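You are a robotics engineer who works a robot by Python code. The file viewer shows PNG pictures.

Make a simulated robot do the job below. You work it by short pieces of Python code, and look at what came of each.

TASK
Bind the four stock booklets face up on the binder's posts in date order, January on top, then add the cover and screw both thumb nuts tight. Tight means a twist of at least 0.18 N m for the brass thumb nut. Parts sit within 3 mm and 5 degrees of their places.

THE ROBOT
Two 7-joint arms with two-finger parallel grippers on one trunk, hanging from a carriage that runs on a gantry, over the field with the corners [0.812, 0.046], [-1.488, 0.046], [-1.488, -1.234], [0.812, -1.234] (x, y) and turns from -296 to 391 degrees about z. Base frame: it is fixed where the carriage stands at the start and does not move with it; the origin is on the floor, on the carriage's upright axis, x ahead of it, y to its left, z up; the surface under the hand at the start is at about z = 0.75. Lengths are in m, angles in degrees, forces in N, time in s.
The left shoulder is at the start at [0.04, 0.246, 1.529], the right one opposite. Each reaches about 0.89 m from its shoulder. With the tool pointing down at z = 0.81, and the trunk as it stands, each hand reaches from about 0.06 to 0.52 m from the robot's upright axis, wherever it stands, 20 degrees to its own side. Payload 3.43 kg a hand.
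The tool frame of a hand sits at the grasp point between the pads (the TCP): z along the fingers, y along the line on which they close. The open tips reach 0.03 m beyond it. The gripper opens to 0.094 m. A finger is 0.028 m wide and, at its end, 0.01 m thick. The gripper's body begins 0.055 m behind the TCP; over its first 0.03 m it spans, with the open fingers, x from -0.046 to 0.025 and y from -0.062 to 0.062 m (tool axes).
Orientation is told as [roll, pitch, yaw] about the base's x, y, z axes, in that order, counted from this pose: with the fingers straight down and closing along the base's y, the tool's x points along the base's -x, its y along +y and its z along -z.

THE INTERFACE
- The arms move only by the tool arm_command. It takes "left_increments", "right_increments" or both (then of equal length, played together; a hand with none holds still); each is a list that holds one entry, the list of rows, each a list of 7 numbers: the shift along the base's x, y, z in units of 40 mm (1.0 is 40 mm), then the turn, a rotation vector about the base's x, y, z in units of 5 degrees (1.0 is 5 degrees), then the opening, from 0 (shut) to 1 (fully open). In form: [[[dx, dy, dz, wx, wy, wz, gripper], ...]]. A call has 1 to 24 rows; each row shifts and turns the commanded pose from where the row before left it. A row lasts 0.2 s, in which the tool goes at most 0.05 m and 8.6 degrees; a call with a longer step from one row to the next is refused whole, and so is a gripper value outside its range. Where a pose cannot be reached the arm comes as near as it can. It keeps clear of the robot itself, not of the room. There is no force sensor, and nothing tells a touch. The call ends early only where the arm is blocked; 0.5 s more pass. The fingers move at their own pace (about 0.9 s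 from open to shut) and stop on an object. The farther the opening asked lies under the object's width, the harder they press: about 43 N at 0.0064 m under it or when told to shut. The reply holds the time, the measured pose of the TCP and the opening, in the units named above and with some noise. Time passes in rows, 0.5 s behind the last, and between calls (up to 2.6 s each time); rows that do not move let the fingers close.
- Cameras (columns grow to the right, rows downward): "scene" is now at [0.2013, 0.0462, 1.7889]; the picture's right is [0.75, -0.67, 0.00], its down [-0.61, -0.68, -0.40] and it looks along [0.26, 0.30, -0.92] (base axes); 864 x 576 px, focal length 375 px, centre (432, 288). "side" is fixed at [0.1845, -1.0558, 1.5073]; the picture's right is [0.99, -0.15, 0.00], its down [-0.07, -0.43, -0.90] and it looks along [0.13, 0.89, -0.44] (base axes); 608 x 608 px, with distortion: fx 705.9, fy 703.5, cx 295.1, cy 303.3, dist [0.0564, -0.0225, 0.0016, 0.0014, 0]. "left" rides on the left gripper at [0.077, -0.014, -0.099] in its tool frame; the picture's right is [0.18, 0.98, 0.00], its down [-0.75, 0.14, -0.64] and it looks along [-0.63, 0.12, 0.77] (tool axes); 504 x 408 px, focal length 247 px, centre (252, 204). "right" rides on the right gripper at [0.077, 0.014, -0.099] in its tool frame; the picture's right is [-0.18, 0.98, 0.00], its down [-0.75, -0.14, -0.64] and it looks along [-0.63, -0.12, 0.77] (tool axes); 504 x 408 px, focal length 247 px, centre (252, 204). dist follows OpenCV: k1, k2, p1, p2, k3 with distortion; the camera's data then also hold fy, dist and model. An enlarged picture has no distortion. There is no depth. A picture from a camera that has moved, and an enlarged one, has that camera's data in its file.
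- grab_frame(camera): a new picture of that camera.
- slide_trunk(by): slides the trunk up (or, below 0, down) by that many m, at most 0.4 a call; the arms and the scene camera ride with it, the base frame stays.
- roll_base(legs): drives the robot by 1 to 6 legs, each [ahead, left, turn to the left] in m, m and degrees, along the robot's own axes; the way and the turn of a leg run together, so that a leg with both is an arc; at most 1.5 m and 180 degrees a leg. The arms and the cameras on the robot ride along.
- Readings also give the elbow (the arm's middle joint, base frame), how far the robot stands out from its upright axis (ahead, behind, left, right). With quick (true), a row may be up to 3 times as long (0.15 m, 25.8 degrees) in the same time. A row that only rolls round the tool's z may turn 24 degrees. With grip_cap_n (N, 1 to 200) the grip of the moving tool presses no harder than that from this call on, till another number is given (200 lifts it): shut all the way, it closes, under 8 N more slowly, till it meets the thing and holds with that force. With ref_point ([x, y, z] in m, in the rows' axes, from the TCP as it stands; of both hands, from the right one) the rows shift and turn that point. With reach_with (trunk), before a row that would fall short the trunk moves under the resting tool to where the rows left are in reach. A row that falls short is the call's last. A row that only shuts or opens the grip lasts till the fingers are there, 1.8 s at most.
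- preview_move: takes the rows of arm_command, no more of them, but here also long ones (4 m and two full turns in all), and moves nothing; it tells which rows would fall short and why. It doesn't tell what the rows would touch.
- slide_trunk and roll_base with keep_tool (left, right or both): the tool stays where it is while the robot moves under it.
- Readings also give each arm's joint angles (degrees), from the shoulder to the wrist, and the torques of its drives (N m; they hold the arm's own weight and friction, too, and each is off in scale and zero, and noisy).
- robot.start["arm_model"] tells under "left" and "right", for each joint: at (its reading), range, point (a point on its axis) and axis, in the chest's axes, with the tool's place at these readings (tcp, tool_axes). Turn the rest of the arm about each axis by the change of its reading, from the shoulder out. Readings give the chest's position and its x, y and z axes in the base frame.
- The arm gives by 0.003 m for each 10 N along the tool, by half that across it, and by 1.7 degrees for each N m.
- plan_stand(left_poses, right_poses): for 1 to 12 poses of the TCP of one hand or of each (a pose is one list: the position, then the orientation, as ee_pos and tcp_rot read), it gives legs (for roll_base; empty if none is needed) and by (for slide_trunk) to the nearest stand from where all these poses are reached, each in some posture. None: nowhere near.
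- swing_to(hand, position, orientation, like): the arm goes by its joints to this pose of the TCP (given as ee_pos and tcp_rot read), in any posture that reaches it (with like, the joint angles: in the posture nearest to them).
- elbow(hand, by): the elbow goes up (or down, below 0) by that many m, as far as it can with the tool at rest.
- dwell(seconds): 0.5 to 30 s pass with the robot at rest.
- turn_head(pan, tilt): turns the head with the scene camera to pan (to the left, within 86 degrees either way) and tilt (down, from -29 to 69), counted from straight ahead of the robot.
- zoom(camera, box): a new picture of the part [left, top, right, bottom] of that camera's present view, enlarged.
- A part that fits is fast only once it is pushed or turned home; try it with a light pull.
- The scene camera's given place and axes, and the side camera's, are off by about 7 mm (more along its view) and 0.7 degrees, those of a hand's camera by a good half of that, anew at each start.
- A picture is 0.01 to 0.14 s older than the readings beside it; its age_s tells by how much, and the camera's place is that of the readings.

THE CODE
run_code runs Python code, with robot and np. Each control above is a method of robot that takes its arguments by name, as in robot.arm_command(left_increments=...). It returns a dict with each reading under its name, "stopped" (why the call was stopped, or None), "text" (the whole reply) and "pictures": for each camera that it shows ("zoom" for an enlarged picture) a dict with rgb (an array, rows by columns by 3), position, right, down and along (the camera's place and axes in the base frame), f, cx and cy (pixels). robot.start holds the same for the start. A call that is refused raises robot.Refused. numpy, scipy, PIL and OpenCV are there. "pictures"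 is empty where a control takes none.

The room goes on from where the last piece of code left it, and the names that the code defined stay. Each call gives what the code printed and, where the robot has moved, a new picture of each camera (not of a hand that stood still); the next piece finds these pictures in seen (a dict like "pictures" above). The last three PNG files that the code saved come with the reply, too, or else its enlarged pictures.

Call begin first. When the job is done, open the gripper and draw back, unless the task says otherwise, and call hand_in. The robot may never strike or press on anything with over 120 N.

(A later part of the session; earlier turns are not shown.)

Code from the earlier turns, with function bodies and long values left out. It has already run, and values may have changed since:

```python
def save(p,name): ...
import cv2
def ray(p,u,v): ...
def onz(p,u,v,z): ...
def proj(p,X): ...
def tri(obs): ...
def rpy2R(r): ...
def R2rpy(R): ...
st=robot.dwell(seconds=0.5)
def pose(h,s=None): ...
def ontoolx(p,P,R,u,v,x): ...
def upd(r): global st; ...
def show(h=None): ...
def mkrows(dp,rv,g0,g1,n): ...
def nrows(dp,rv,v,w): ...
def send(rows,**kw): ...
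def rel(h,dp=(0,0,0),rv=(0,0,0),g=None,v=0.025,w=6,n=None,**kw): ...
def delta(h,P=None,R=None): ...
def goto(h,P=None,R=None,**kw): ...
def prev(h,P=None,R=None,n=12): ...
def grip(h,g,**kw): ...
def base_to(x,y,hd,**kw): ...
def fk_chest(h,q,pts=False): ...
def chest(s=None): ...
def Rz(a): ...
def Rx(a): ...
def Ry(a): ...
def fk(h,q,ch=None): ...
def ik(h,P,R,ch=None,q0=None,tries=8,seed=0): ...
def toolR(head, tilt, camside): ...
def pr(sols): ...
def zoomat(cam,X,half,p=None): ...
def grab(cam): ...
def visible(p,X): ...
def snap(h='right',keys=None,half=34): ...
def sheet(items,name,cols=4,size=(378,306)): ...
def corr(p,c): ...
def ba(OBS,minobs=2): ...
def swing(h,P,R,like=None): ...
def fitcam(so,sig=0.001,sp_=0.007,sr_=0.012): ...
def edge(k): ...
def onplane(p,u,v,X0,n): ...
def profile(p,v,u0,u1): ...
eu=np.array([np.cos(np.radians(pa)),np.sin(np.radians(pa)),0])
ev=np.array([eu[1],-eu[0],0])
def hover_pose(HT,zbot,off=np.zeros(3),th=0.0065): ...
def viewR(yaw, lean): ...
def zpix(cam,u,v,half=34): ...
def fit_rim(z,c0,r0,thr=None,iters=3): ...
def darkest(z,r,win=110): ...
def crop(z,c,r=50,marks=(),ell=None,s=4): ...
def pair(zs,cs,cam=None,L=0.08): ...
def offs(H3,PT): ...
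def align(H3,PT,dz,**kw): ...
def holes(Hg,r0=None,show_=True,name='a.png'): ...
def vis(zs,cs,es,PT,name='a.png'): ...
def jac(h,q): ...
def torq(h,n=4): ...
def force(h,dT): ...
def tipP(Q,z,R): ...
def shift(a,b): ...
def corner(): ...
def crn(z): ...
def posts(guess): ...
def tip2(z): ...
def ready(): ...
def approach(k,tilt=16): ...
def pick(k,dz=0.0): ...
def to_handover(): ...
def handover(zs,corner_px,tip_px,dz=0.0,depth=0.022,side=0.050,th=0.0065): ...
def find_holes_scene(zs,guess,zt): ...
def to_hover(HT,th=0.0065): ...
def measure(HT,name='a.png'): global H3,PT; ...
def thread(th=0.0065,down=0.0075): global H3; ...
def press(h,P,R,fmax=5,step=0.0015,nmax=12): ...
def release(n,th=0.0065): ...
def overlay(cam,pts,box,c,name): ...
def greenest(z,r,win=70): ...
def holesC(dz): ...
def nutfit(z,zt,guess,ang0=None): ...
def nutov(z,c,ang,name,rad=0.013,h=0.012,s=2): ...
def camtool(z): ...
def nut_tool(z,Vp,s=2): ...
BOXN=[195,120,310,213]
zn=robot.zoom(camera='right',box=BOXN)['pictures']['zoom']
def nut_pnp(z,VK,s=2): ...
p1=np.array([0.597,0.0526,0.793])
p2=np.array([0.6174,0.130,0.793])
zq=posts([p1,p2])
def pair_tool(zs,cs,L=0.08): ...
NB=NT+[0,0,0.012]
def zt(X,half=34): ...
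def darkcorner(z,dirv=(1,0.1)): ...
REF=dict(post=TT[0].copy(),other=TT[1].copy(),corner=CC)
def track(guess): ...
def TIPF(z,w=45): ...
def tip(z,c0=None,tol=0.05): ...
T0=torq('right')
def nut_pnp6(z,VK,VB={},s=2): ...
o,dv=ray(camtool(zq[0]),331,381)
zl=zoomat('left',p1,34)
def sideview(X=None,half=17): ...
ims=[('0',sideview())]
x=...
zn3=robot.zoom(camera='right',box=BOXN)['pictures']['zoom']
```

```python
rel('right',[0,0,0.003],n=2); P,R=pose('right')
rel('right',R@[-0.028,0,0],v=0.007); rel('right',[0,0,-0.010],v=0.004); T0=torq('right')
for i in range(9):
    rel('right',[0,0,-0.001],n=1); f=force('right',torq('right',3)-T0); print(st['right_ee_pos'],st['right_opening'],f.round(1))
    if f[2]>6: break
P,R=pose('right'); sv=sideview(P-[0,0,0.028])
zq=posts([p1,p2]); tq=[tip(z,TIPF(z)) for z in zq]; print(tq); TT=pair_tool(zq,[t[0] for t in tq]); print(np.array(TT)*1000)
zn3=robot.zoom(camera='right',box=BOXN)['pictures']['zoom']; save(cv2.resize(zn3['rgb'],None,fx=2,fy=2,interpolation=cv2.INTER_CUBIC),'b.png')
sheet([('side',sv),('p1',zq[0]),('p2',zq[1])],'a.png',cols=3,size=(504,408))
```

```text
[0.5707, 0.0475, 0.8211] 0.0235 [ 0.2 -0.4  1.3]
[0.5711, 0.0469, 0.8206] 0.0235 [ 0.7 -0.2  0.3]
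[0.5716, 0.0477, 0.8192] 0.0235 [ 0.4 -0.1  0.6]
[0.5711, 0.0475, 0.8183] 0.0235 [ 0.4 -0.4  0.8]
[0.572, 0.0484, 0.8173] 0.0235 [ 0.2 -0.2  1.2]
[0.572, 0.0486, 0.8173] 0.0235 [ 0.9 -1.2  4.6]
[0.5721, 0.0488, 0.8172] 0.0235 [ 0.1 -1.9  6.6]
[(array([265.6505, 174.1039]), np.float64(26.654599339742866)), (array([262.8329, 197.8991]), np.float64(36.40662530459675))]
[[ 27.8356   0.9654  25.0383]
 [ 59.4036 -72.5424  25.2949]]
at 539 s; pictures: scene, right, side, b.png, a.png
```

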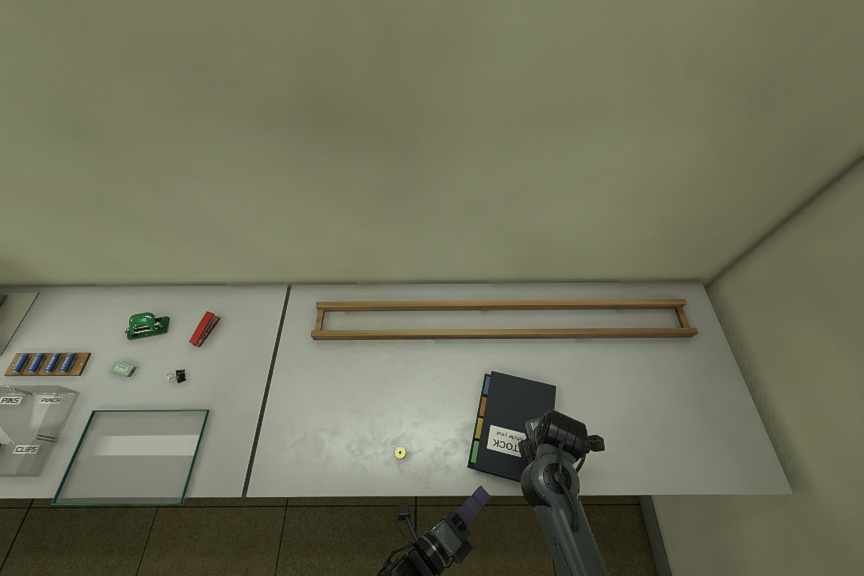

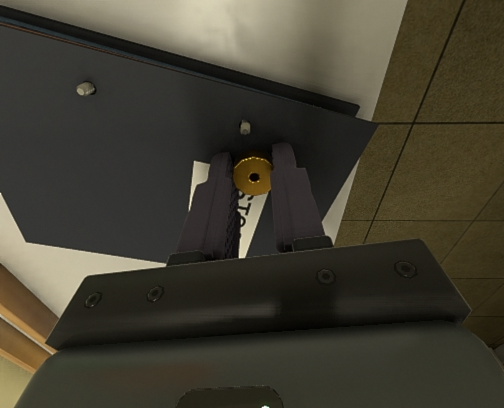

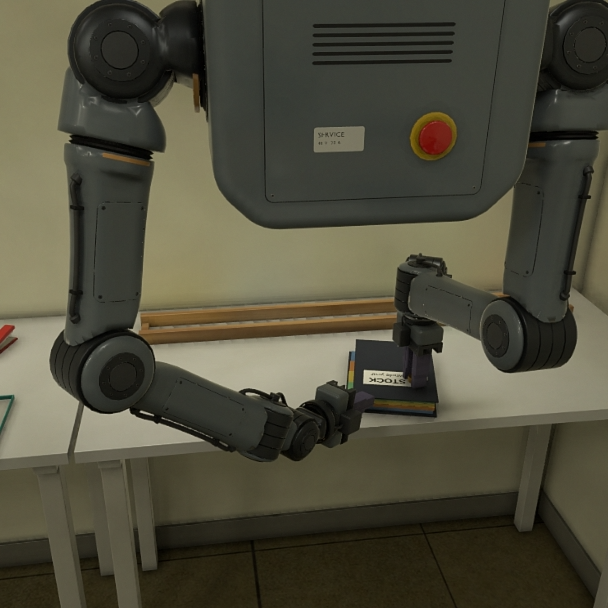

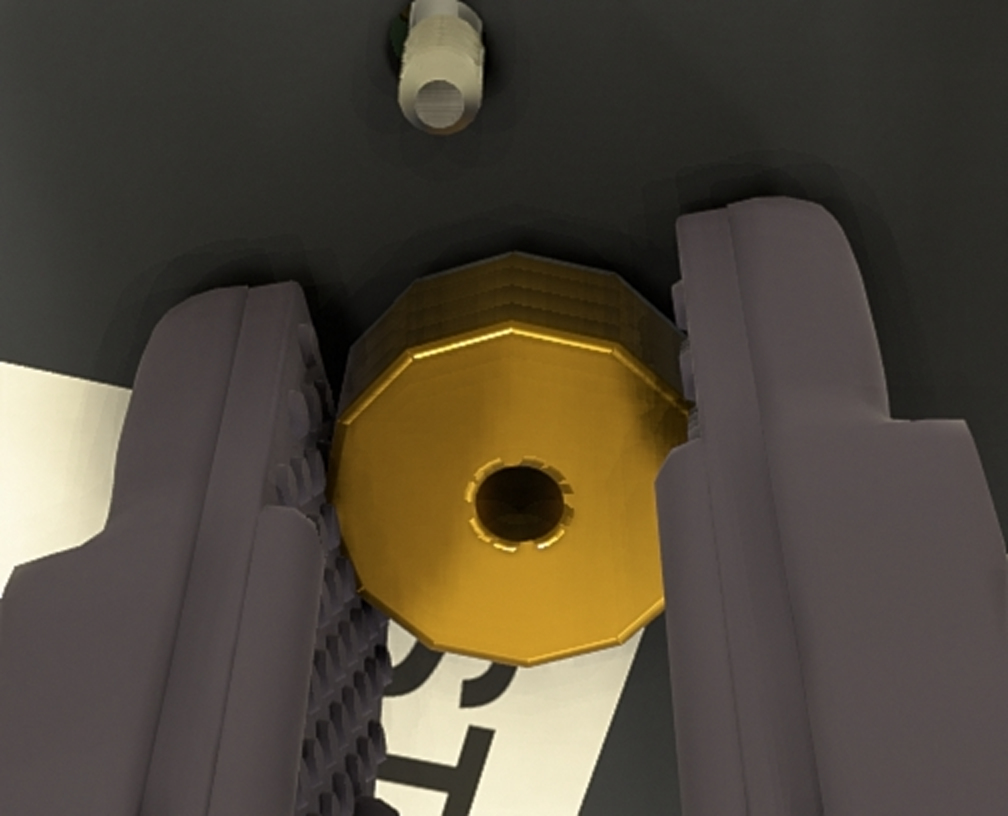

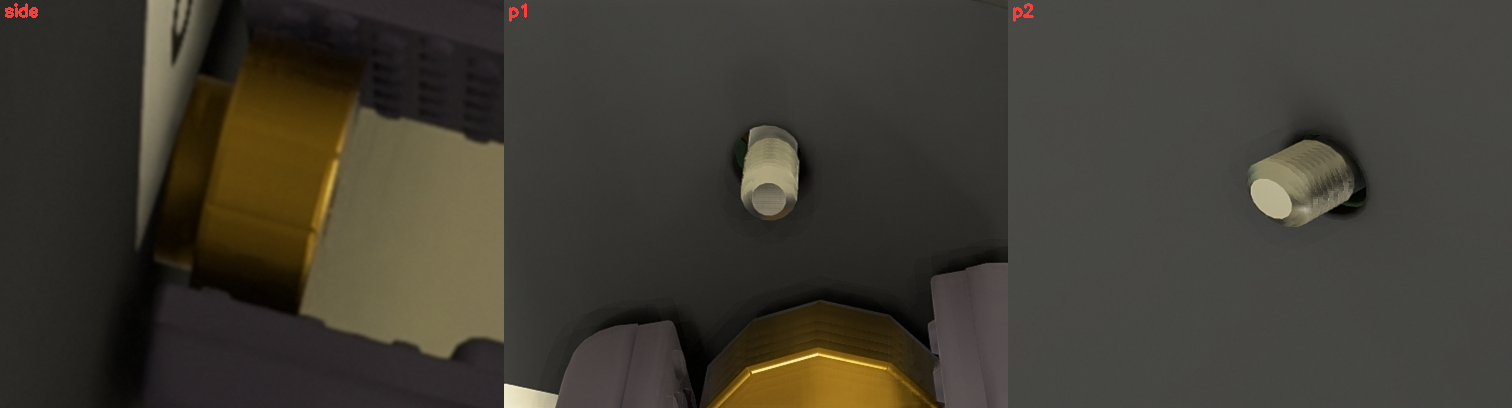

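```python
rel('right',[0,0,0.0018],n=2); grip('right',0.034/0.094); rel('right',n=2); show('right')
P,R=pose('right'); sv=sideview(P-[0,0,0.028])
zq=posts([p1,p2]); tq=[tip(zq[0],(264,196),0.08),tip(zq[1],TIPF(zq[1]))]; print(tq)
zn4=robot.zoom(camera='right',box=BOXN)['pictures']['zoom']; save(cv2.resize(zn4['rgb'],None,fx=2,fy=2,interpolation=cv2.INTER_CUBIC),'b.png')
zl=zoomat('left',(P-[0,0,0.028]+p1)/2,34); save(cv2.resize(zl['rgb'],None,fx=2,fy=2,interpolation=cv2.INTER_CUBIC),'c.png')
sheet([('p',crop(z,t[0],marks=[(t[0],(255,0,0))])) for z,t in zip(zq,tq)],'a.png',cols=2,size=(300,300))
```

```text
right [0.5709, 0.0485, 0.819] [-0.2, 0.0, -169.9] op 0.0341 q [-13.9, -1.3, -11.5, 98.2, 36.7, -83.3, -125.8] elb [0.5945, -0.2961, 1.0731]
[(array([263.4369, 196.8964]), np.float64(16.812470934731934)), (array([264.56  , 203.6257]), np.float64(36.56366395715726))]
at 541 s; pictures: scene, right, side, b.png, c.png, a.png
```

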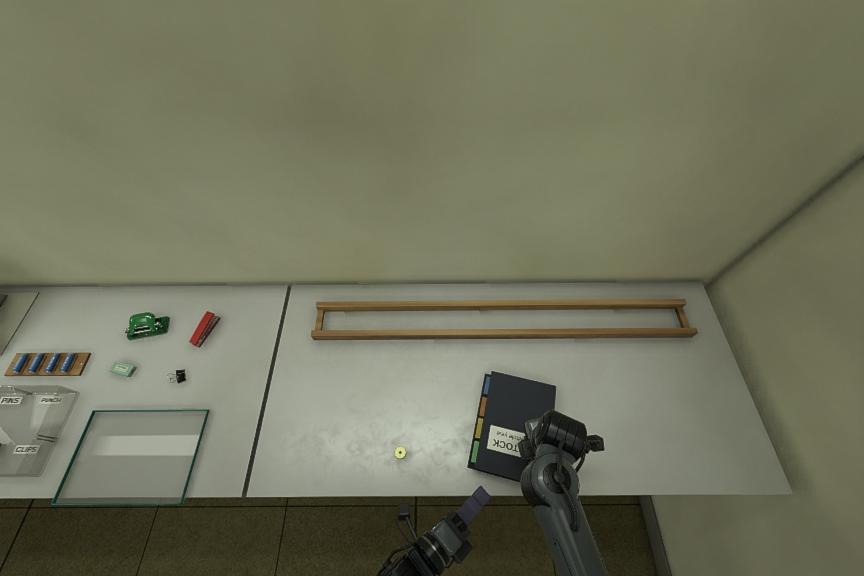

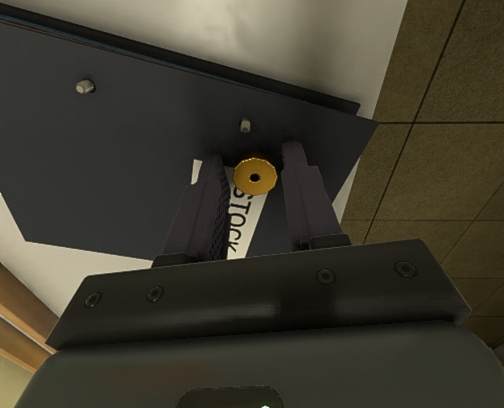

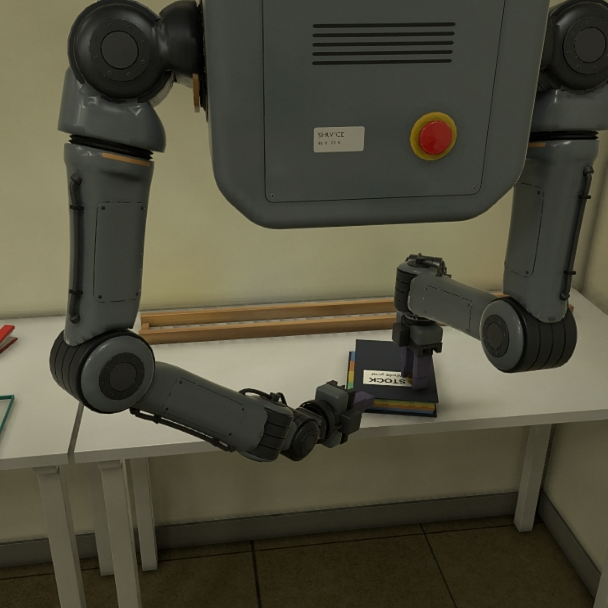

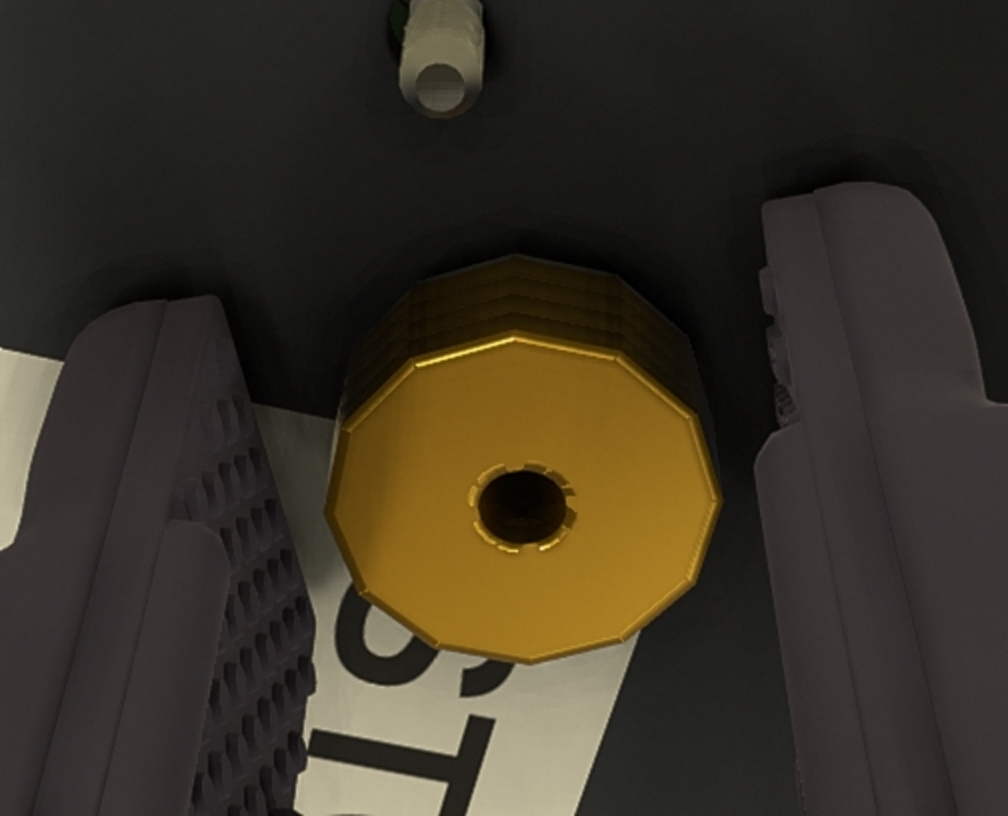

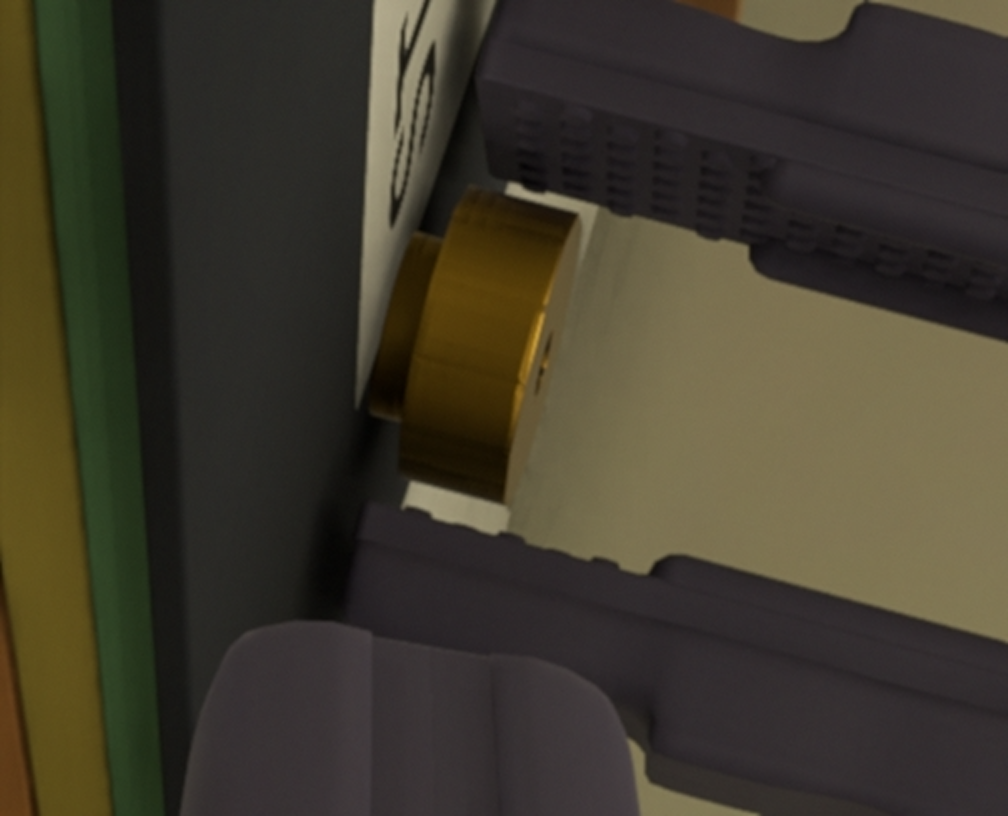

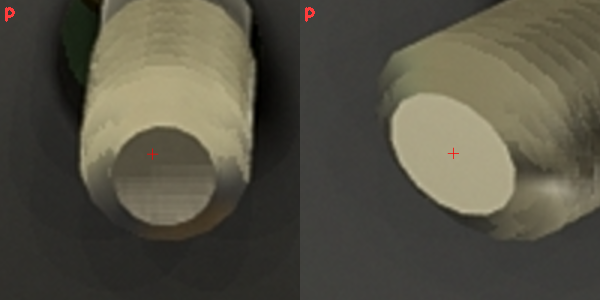

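```python
TT=pair_tool(zq,[np.array([267.5,204.2]),tq[1][0]]); print(np.array(TT)*1000)
VK={0:(516,331),1:(621,354),2:(696,415),3:(722,501),4:(694,584),5:(623,642),6:(530,664),7:(436,648),8:(361,595),9:(325,513),10:(343,428),11:(414,361)}
xx=nut_pnp6(zn4,VK,{0:(516,254),1:(619,276),11:(416,283),2:(690,337),10:(350,349)})
ct=camtool(zn4)['position']; ztop=TT[0][2]+0.0083-0.0137
k=(ztop-ct[2])/(xx[2]-ct[2]); print('scale',k,'radius',13*k,'nut top',(ct+(xx[:3]-ct)*k)*1000)
```

```text
[[ 26.8794   0.734   24.5552]
 [ 60.4712 -71.8712  24.8086]]
nut [-0.4292  0.6547 20.5535] ang,tx,ty [8.471  0.5071 0.5465] h 9.96293913754245 rms 0.5487727344685918
scale 0.9881987671861113 radius 12.846583973419447 nut top [ 0.4796  0.8355 19.1552]
at 541 s; pictures: none, as the robot has not moved
```

```python
grip('right',0.029/0.094); grip('right',0.0,grip_cap_n=30); rel('right',n=3); show('right')
rel('right',[0,0,0.0125],v=0.004); show('right')
zn5=robot.zoom(camera='right',box=BOXN)['pictures']['zoom']; save(cv2.resize(zn5['rgb'],None,fx=2,fy=2,interpolation=cv2.INTER_CUBIC),'b.png')
zq=posts([p1,p2]); zc=zt(REF['corner']+[0.004,0.002,-0.002]); cc=darkcorner(zc)
sheet([('p',crop(z,(252,204))) for z in zq]+[('c',crop(zc,cc,marks=[(cc,(255,0,0))]))],'a.png',cols=3,size=(400,400))
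```

```text
right [0.5709, 0.0486, 0.8189] [-0.2, 0.0, -169.9] op 0.0235 q [-13.9, -1.3, -11.5, 98.2, 36.7, -83.3, -125.8] elb [0.5945, -0.2961, 1.0731]
right [0.5725, 0.0493, 0.8296] [-0.2, 0.0, -169.9] op 0.0235 q [-14.0, 0.4, -12.9, 100.4, 37.4, -85.5, -124.9] elb [0.5994, -0.2957, 1.0743]
at 545 s; pictures: scene, right, side, b.png, a.png
```

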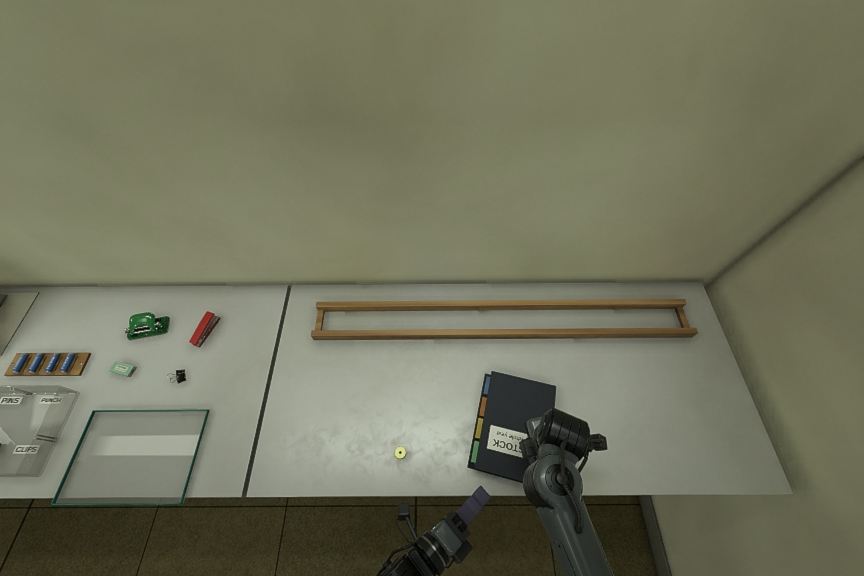

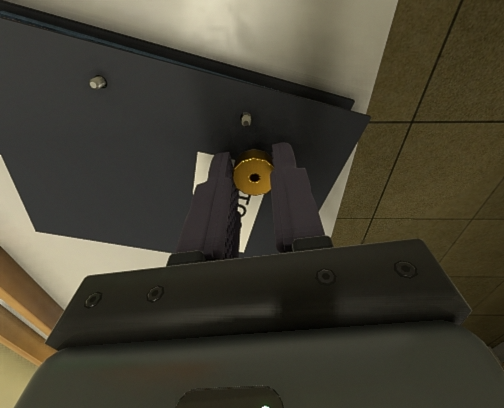

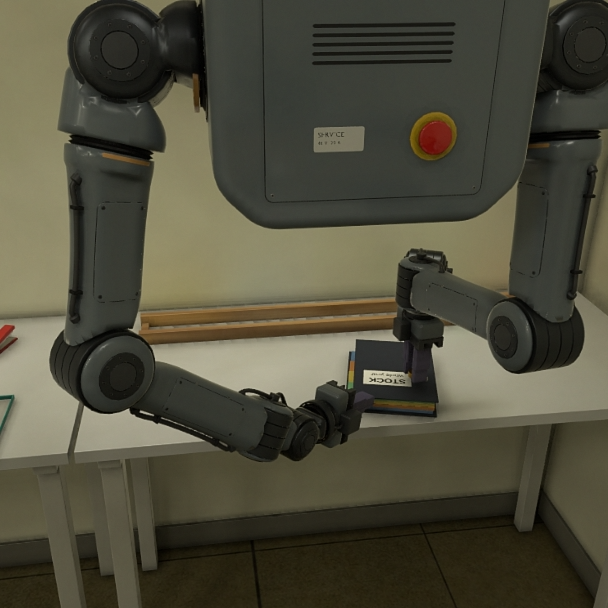

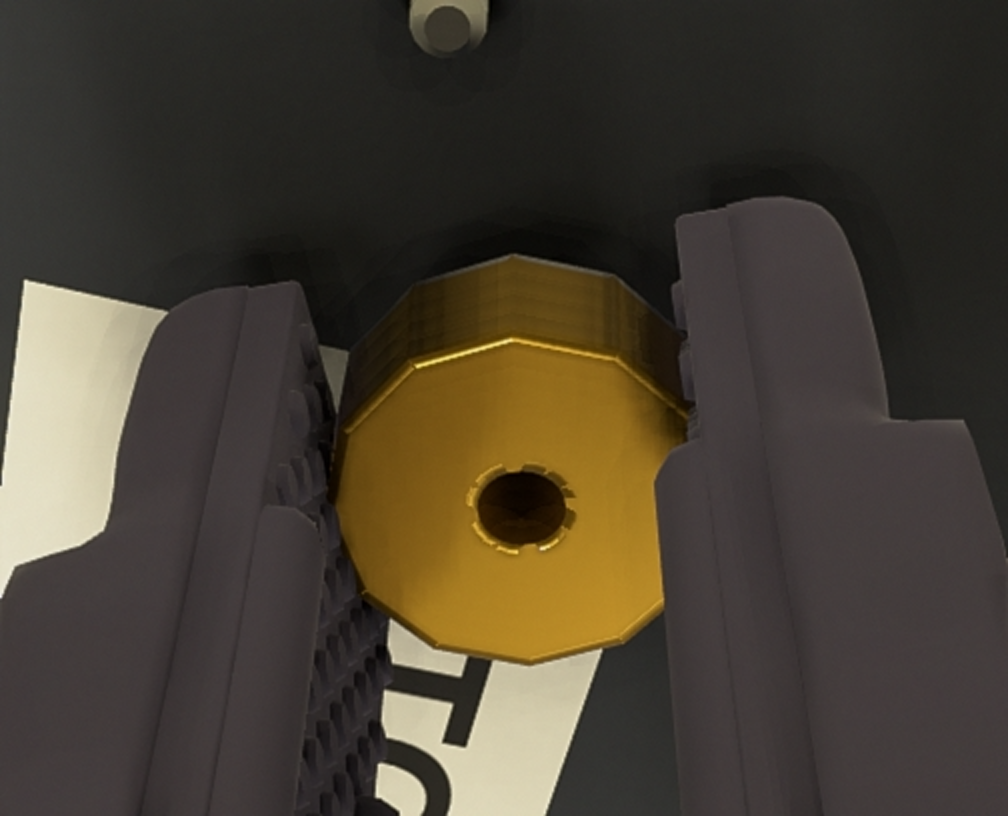

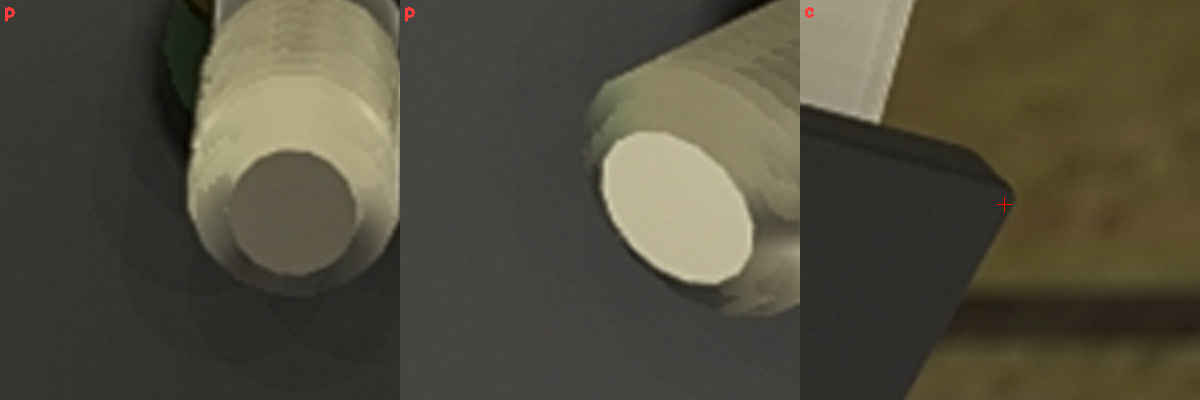

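```python
TT=pair_tool(zq,[np.array([274.9,206.9]),tip(zq[1],(271,206))[0]]); print(np.array(TT)*1000)
o,dv=ray(camtool(zc),*(cc+.5)); CC=o+dv*((TT[0][2]+0.0083-o[2])/dv[2])
REF=dict(post=TT[0].copy(),other=TT[1].copy(),corner=CC)
NT=np.array([0.00045,0.00075,0.0192]); NB=NT+[0,0,0.0137]
def centre(x):
    P,R=pose('right')
    for it in range(6):
        e=REF['post']+x[:3]-NB; print('post-nut',(e*1000).round(2))
        if np.linalg.norm(e[:2])<0.0006: break
        m_=np.array([e[0]*0.6,e[1]*0.6,0]); rel('right',R@m_,n=1); x=track(x[:3]-m_)
    return x
def seat(x,X=None):
    global T0
    rel('right',[0,0,-0.001],n=1); x=track(x[:3]-[0,0,0.001]); T0=torq('right'); ims=[]
    for i in range(10):
        rel('right',[0,0,-0.001],n=1); f=force('right',torq('right',3)-T0); x=track(x[:3]); print(st['right_ee_pos'],f.round(1),'post-nut',((REF['post']+x[:3]-NB)*1000).round(2)); ims.append((i,sideview(X)))
        if f[2]>2.5: break
    sheet(ims[-4:],'a.png',cols=2,size=(620,500)); return x
P,R=pose('right'); d=TT[0]-NB; mv=np.array([d[0],d[1],d[2]-0.003]); rel('right',R@mv,v=0.005); x=track(-mv)
x=centre(x); x=seat(x)
```

```text
[[ 25.8831   0.5505  36.0487]
 [ 59.5572 -72.0167  36.302 ]]
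post-nut [ 1.33 -0.72  2.34]
post-nut [-0.1  -0.04  2.19]
[0.5966, 0.0542, 0.8254] [-0.5  0.1  0.1] post-nut [0.11 0.51 0.5 ]
[0.5957, 0.0533, 0.825] [ 0.1 -0.4  0.5] post-nut [ 0.14  0.49 -0.66]
[0.5957, 0.0532, 0.825] [-0.1  0.2 -0.5] post-nut [ 0.16  0.46 -0.64]
[0.5974, 0.0519, 0.8234] [ 0.2  0.  -0. ] post-nut [-0.26 -0.61 -2.57]
[0.5982, 0.0527, 0.8231] [0.3 0.  0.2] post-nut [-0.11 -0.41 -3.77]
[0.5966, 0.0525, 0.8218] [-0.5 -0.  -1.7] post-nut [-0.17 -0.14 -5.57]
[0.5966, 0.0526, 0.8218] [ 0.  -1.3 -3. ] post-nut [-0.1  -0.1  -5.61]
[0.5966, 0.0527, 0.8218] [ 0.6 -3.2  1.3] post-nut [-0.11 -0.12 -5.58]
[0.5966, 0.0527, 0.8218] [-0.1 -2.   3.6] post-nut [-0.1  -0.1  -5.62]
at 562 s; pictures: scene, right, side, a.png
```

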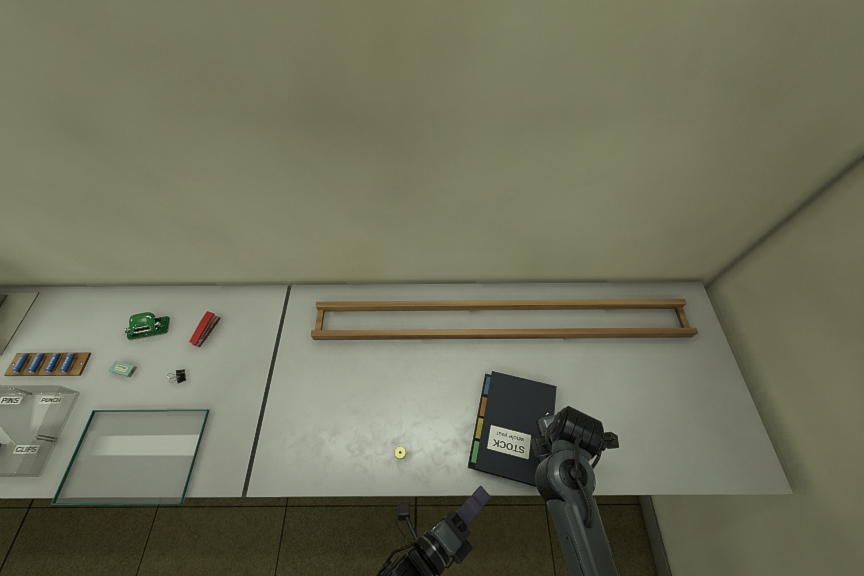

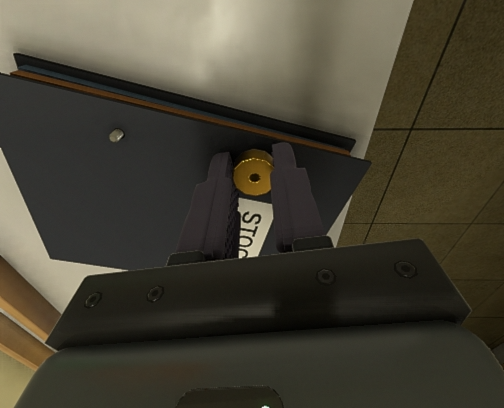

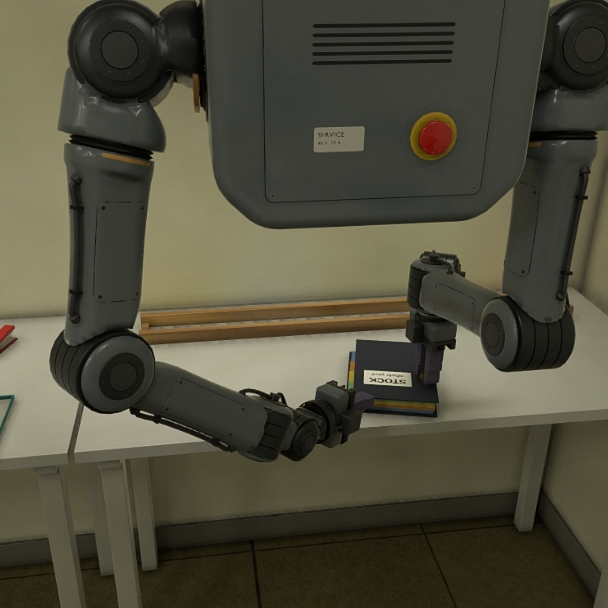

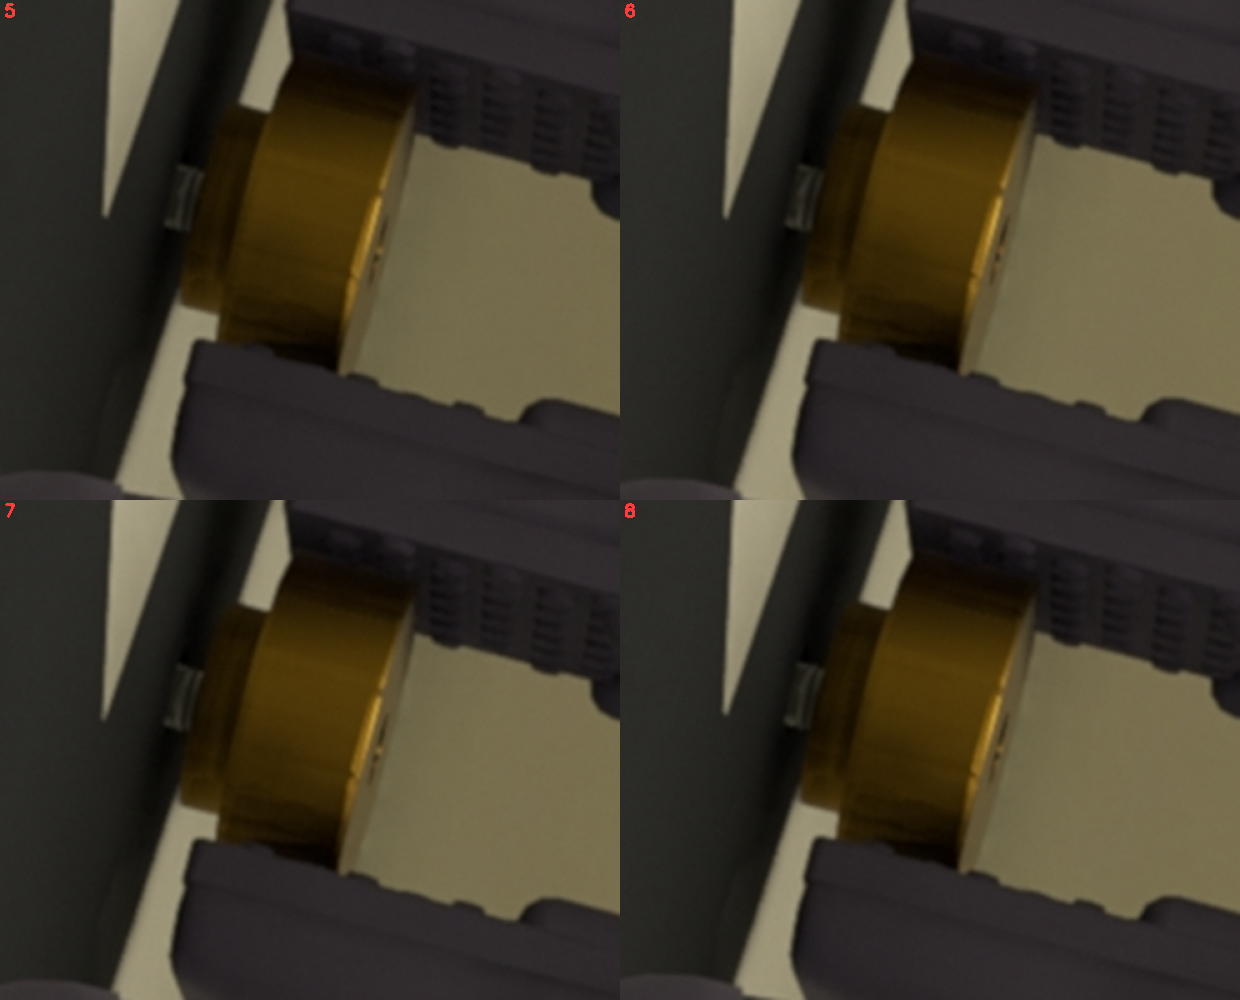

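```python
QL=p1-0.110*ev-0.030*eu; RL=toolR(17,25,1)
def holdP(Q,R,z): return np.array([Q[0],Q[1],z+0.009])-R@[0,0,0.03]
rel('left',[-0.02,0,0.03]); 
T0l=press('left',holdP(QL,RL,0.789),RL,fmax=10); show('left')
save(cv2.resize(zoomat('left',p1,34)['rgb'],None,fx=2,fy=2,interpolation=cv2.INTER_CUBIC),'a.png')
print(torq('right'),st['right_joint angles'])
```

```text
[0.4566, 0.0448, 0.8067] [-0.3 -0.3  0.1]
[0.4578, 0.045, 0.8061] [-0.2 -0.2  0.1]
[0.4562, 0.0444, 0.8063] [-0.3 -1.1  4.7]
[0.4562, 0.0446, 0.8059] [-0.6 -1.5  6.8]
[0.4579, 0.0457, 0.8055] [-1.4 -2.1  9.5]
[0.458, 0.0459, 0.805] [-1.1 -0.9 11.4]
left [0.458, 0.0459, 0.805] [65.8, 0.3, -73.4] op 0.0 q [9.3, 16.3, -61.5, 70.7, -17.0, 7.8, -82.4] elb [0.0481, -0.1754, 1.0836]
[ 5.6225 -0.84   -0.5725  6.1675  0.0325  0.1575  0.0175] [-13.8, -1.9, -6.4, 98.7, 33.6, -84.0, -127.8]
at 576 s; pictures: scene, left, side, a.png
```

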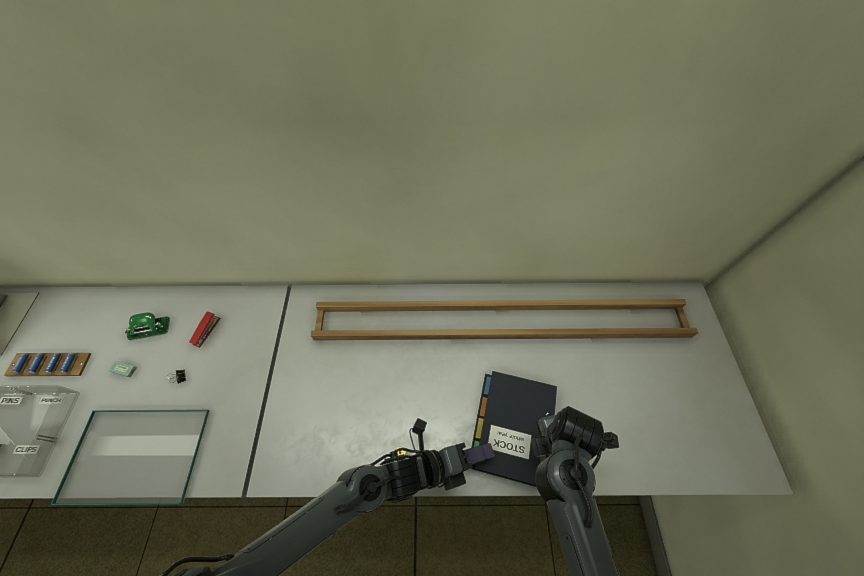

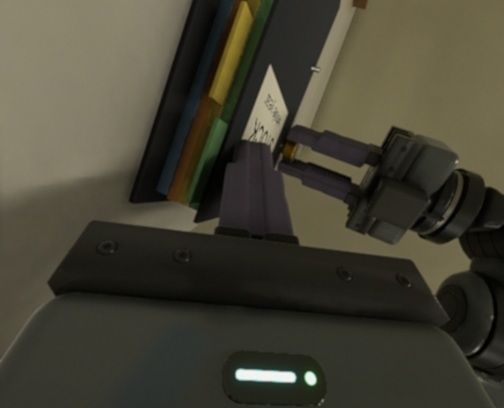

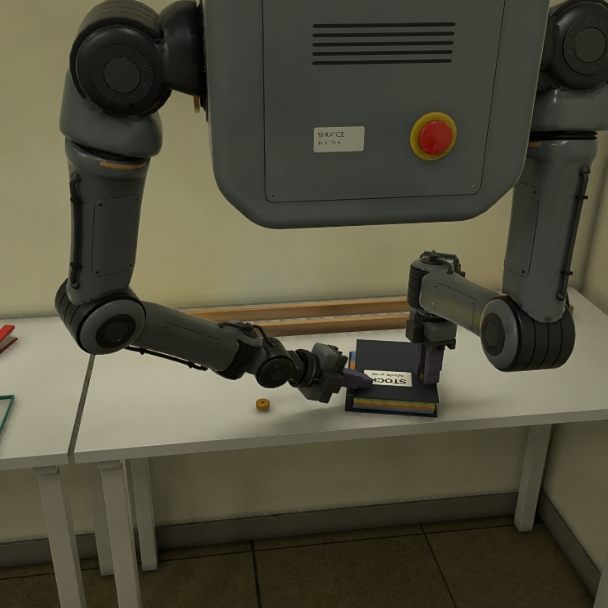

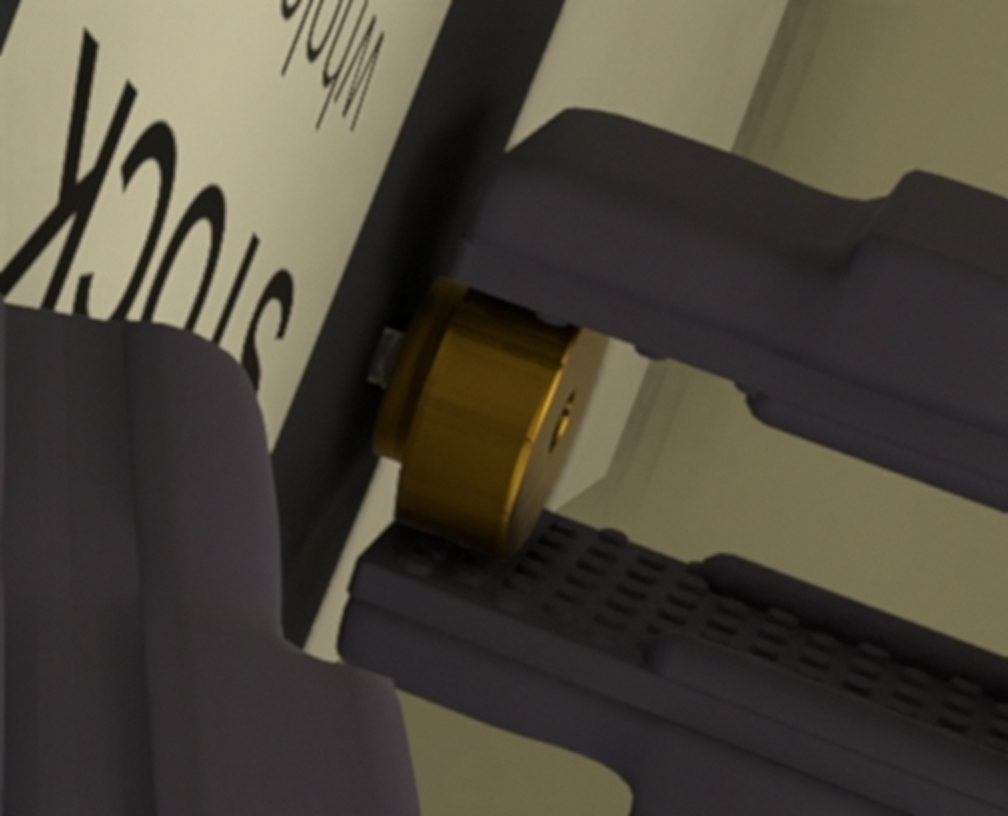

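```python
TURN=0; LOG=[]
def turn(step,n,feed=0.0015,lim=0.16,nt=2,X=None,every=4,base=None):
    global TURN
    ims=[]
    for i in range(n):
        r=rel('right',[0,0,-feed*step/360],[0,0,-step],n=max(1,int(np.ceil(step/7.5))))
        TURN+=step; T=torq('right',nt); f=force('right',T-T0); LOG.append((TURN,T[6]))
        print(TURN,st['right_ee_pos'],st['right_tcp_rot'],'op',st['right_opening'],'q5,q7',st['right_joint angles'][4],st['right_joint angles'][6],'T5,T7',T[4].round(2),T[6].round(3),'f',f.round(1))
        if i%every==every-1: ims.append((TURN,sideview(X)))
        if r['stopped'] or abs(T[6])>lim or st['right_joint angles'][6]>155: break
    ims.append((TURN,sideview(X))); sheet(ims[-6:],'a.png',cols=3,size=(496,400))
grip('right',0.0,grip_cap_n=16)
turn(15,12,lim=0.2)
```

```text
15 [0.597, 0.0524, 0.8215] [-0.1, 0.0, 175.2] op 0.0238 q5,q7 45.1 -123.7 T5,T7 -0.3 -0.02 f [ 2.7 -4.   4.6]
30 [0.597, 0.0525, 0.8214] [0.0, -0.1, 160.2] op 0.0238 q5,q7 51.6 -115.2 T5,T7 -0.15 -0.02 f [ 2.5 -3.5  7.8]
45 [0.597, 0.0527, 0.8214] [-0.1, 0.0, 145.5] op 0.0238 q5,q7 57.9 -107.1 T5,T7 -0.06 0.0 f [ 2.4 -3.2  5.2]
60 [0.5981, 0.0535, 0.8204] [-0.1, 0.0, 130.4] op 0.0238 q5,q7 65.7 -102.0 T5,T7 0.16 0.01 f [ 2.  -2.1  6.1]
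75 [0.5982, 0.0535, 0.8203] [-0.2, -0.2, 115.4] op 0.0238 q5,q7 69.5 -92.4 T5,T7 0.33 0.025 f [ 2.6 -1.8  3.7]
90 [0.5983, 0.0535, 0.8203] [-0.3, -0.1, 99.9] op 0.0238 q5,q7 69.3 -76.3 T5,T7 0.2 0.075 f [ 4.  -2.5  7.4]
105 [0.5984, 0.0536, 0.8203] [-0.1, 0.0, 85.1] op 0.0238 q5,q7 69.2 -61.1 T5,T7 -0.09 -0.005 f [ 3.2 -4.2  7.4]
120 [0.5985, 0.0536, 0.8202] [-0.1, 0.0, 70.0] op 0.0238 q5,q7 69.6 -46.3 T5,T7 0.01 0.025 f [ 1.8 -4.1  5.5]
135 [0.5986, 0.0536, 0.8202] [-0.1, -0.1, 55.2] op 0.0238 q5,q7 69.1 -30.7 T5,T7 -0.18 -0.03 f [ 3.2 -5.4 10.7]
150 [0.5995, 0.054, 0.8201] [-0.1, -0.1, 40.0] op 0.0238 q5,q7 69.4 -15.7 T5,T7 0.06 0.035 f [ 2.8 -3.4  9.6]
165 [0.5995, 0.0539, 0.8201] [-0.1, -0.1, 24.8] op 0.0238 q5,q7 69.3 -0.4 T5,T7 0.05 -0.005 f [ 3.8 -2.5  6.9]
180 [0.5995, 0.0538, 0.8201] [-0.1, -0.1, 10.1] op 0.0238 q5,q7 68.9 14.9 T5,T7 0.22 -0.045 f [ 1.8 -2.6  7.3]
at 591 s; pictures: scene, right, side, a.png
```

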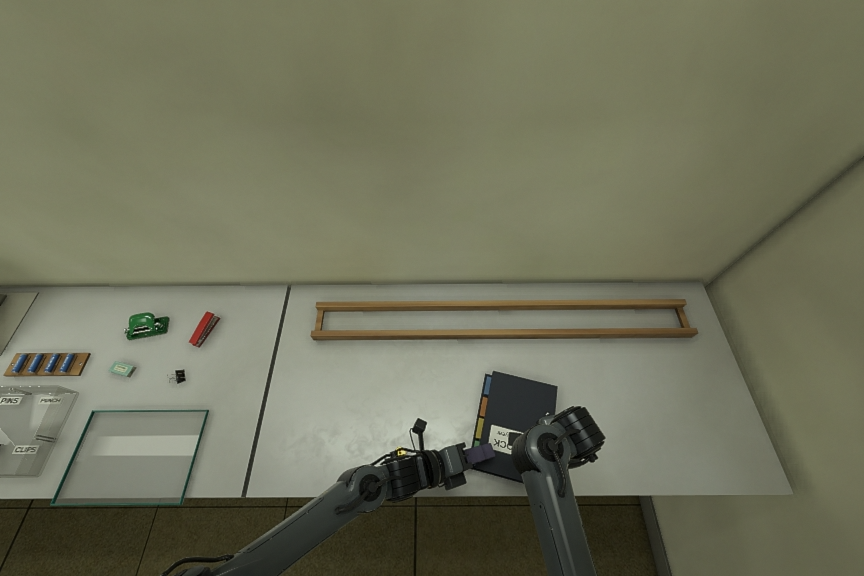

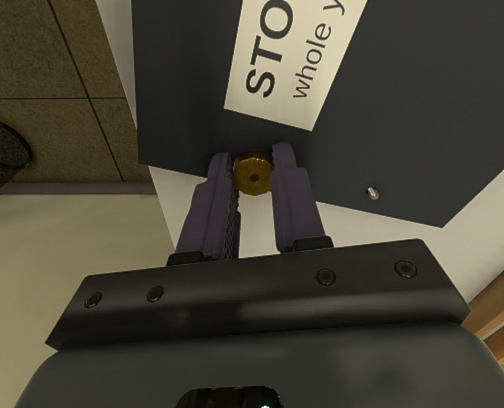

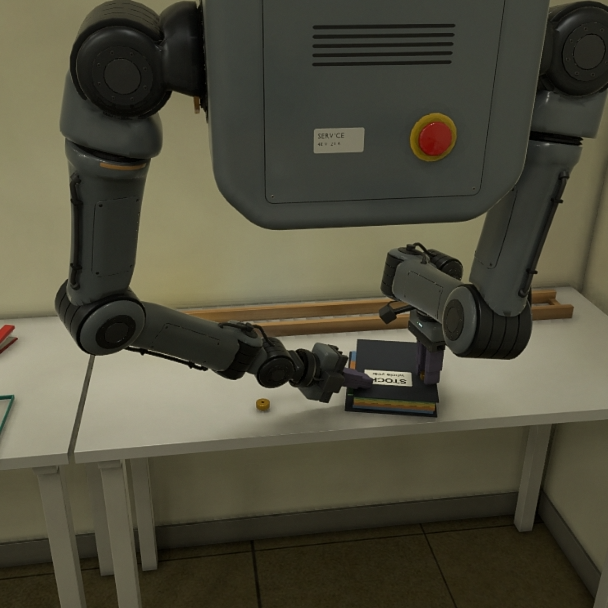

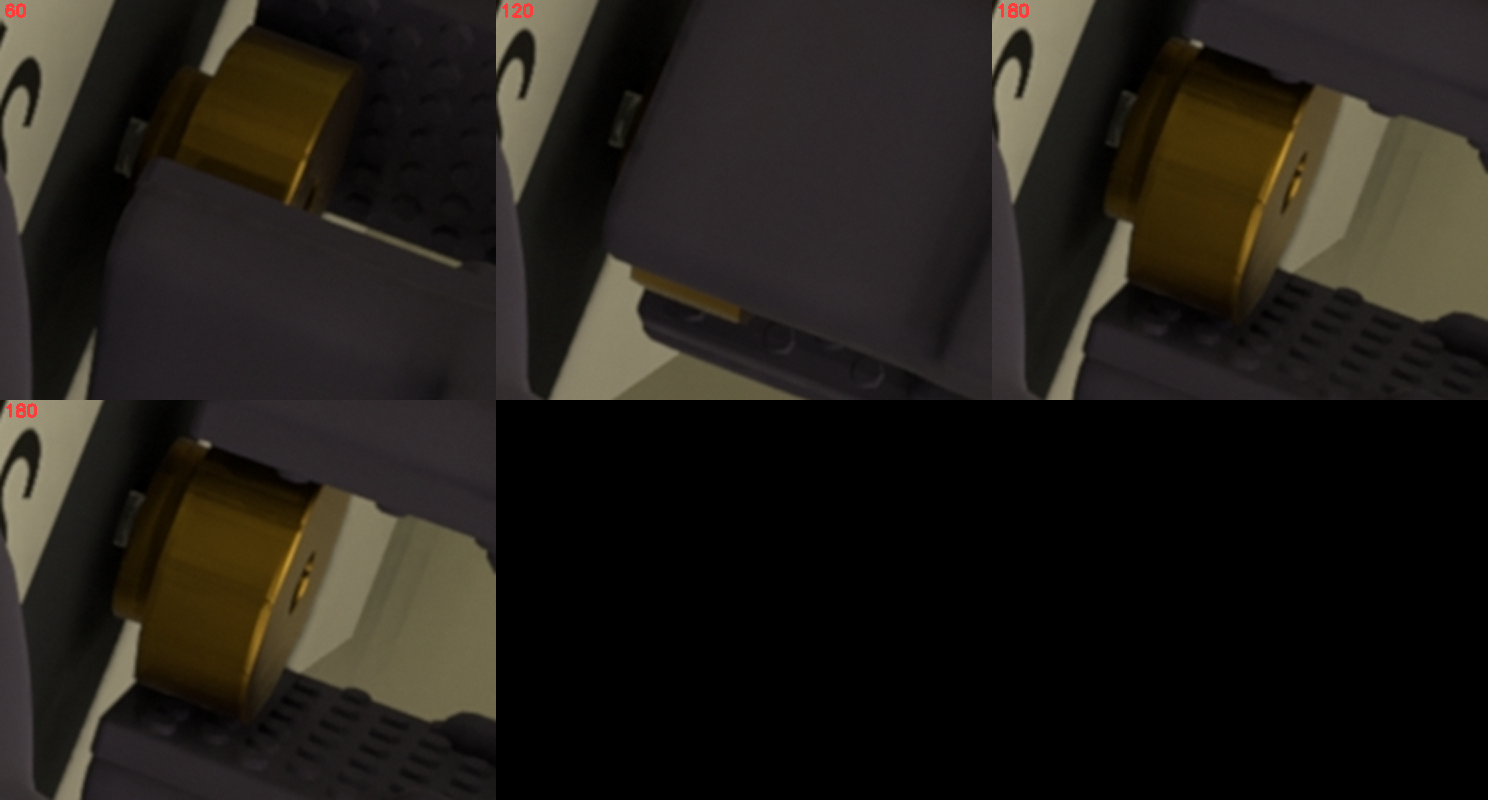

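```python
turn(30,4,feed=0.0,lim=0.2,every=2)
def regrip(back=300,cap=16,X=None):
    grip('right',0.038/0.094)
    rel('right',[0,0,0],[0,0,back],n=int(np.ceil(back/8.3))); show('right')
regrip(300)
zn6=robot.zoom(camera='right',box=BOXN)['pictures']['zoom']; save(cv2.resize(zn6['rgb'],None,fx=2,fy=2,interpolation=cv2.INTER_CUBIC),'b.png')
save(cv2.resize(zoomat('left',p1,34)['rgb'],None,fx=2,fy=2,interpolation=cv2.INTER_CUBIC),'c.png')
```

```text
210 [0.5995, 0.0536, 0.82] [-0.1, -0.1, -19.9] op 0.0238 q5,q7 68.2 45.7 T5,T7 -0.08 -0.05 f [ 3.8 -4.3  7.1]
240 [0.5994, 0.0536, 0.8199] [-0.1, -0.3, -49.9] op 0.0238 q5,q7 68.3 76.1 T5,T7 -0.15 -0.01 f [ 3.5 -5.   7.8]
270 [0.5992, 0.0536, 0.8199] [-0.1, -0.3, -80.3] op 0.0238 q5,q7 69.6 104.7 T5,T7 -0.38 -0.005 f [ 3.9 -7.   8.2]
300 [0.599, 0.0537, 0.8198] [0.0, -0.3, -110.1] op 0.0238 q5,q7 69.2 134.3 T5,T7 -0.32 0.035 f [ 3.5 -7.4  8.7]
right [0.5964, 0.0539, 0.8192] [-0.3, -0.1, -169.7] op 0.0385 q [-5.9, 13.0, -3.3, 92.7, -71.6, -76.6, -24.5] elb [0.6816, -0.2476, 1.0763]
at 607 s; pictures: scene, right, side, a.png, b.png, c.png
```

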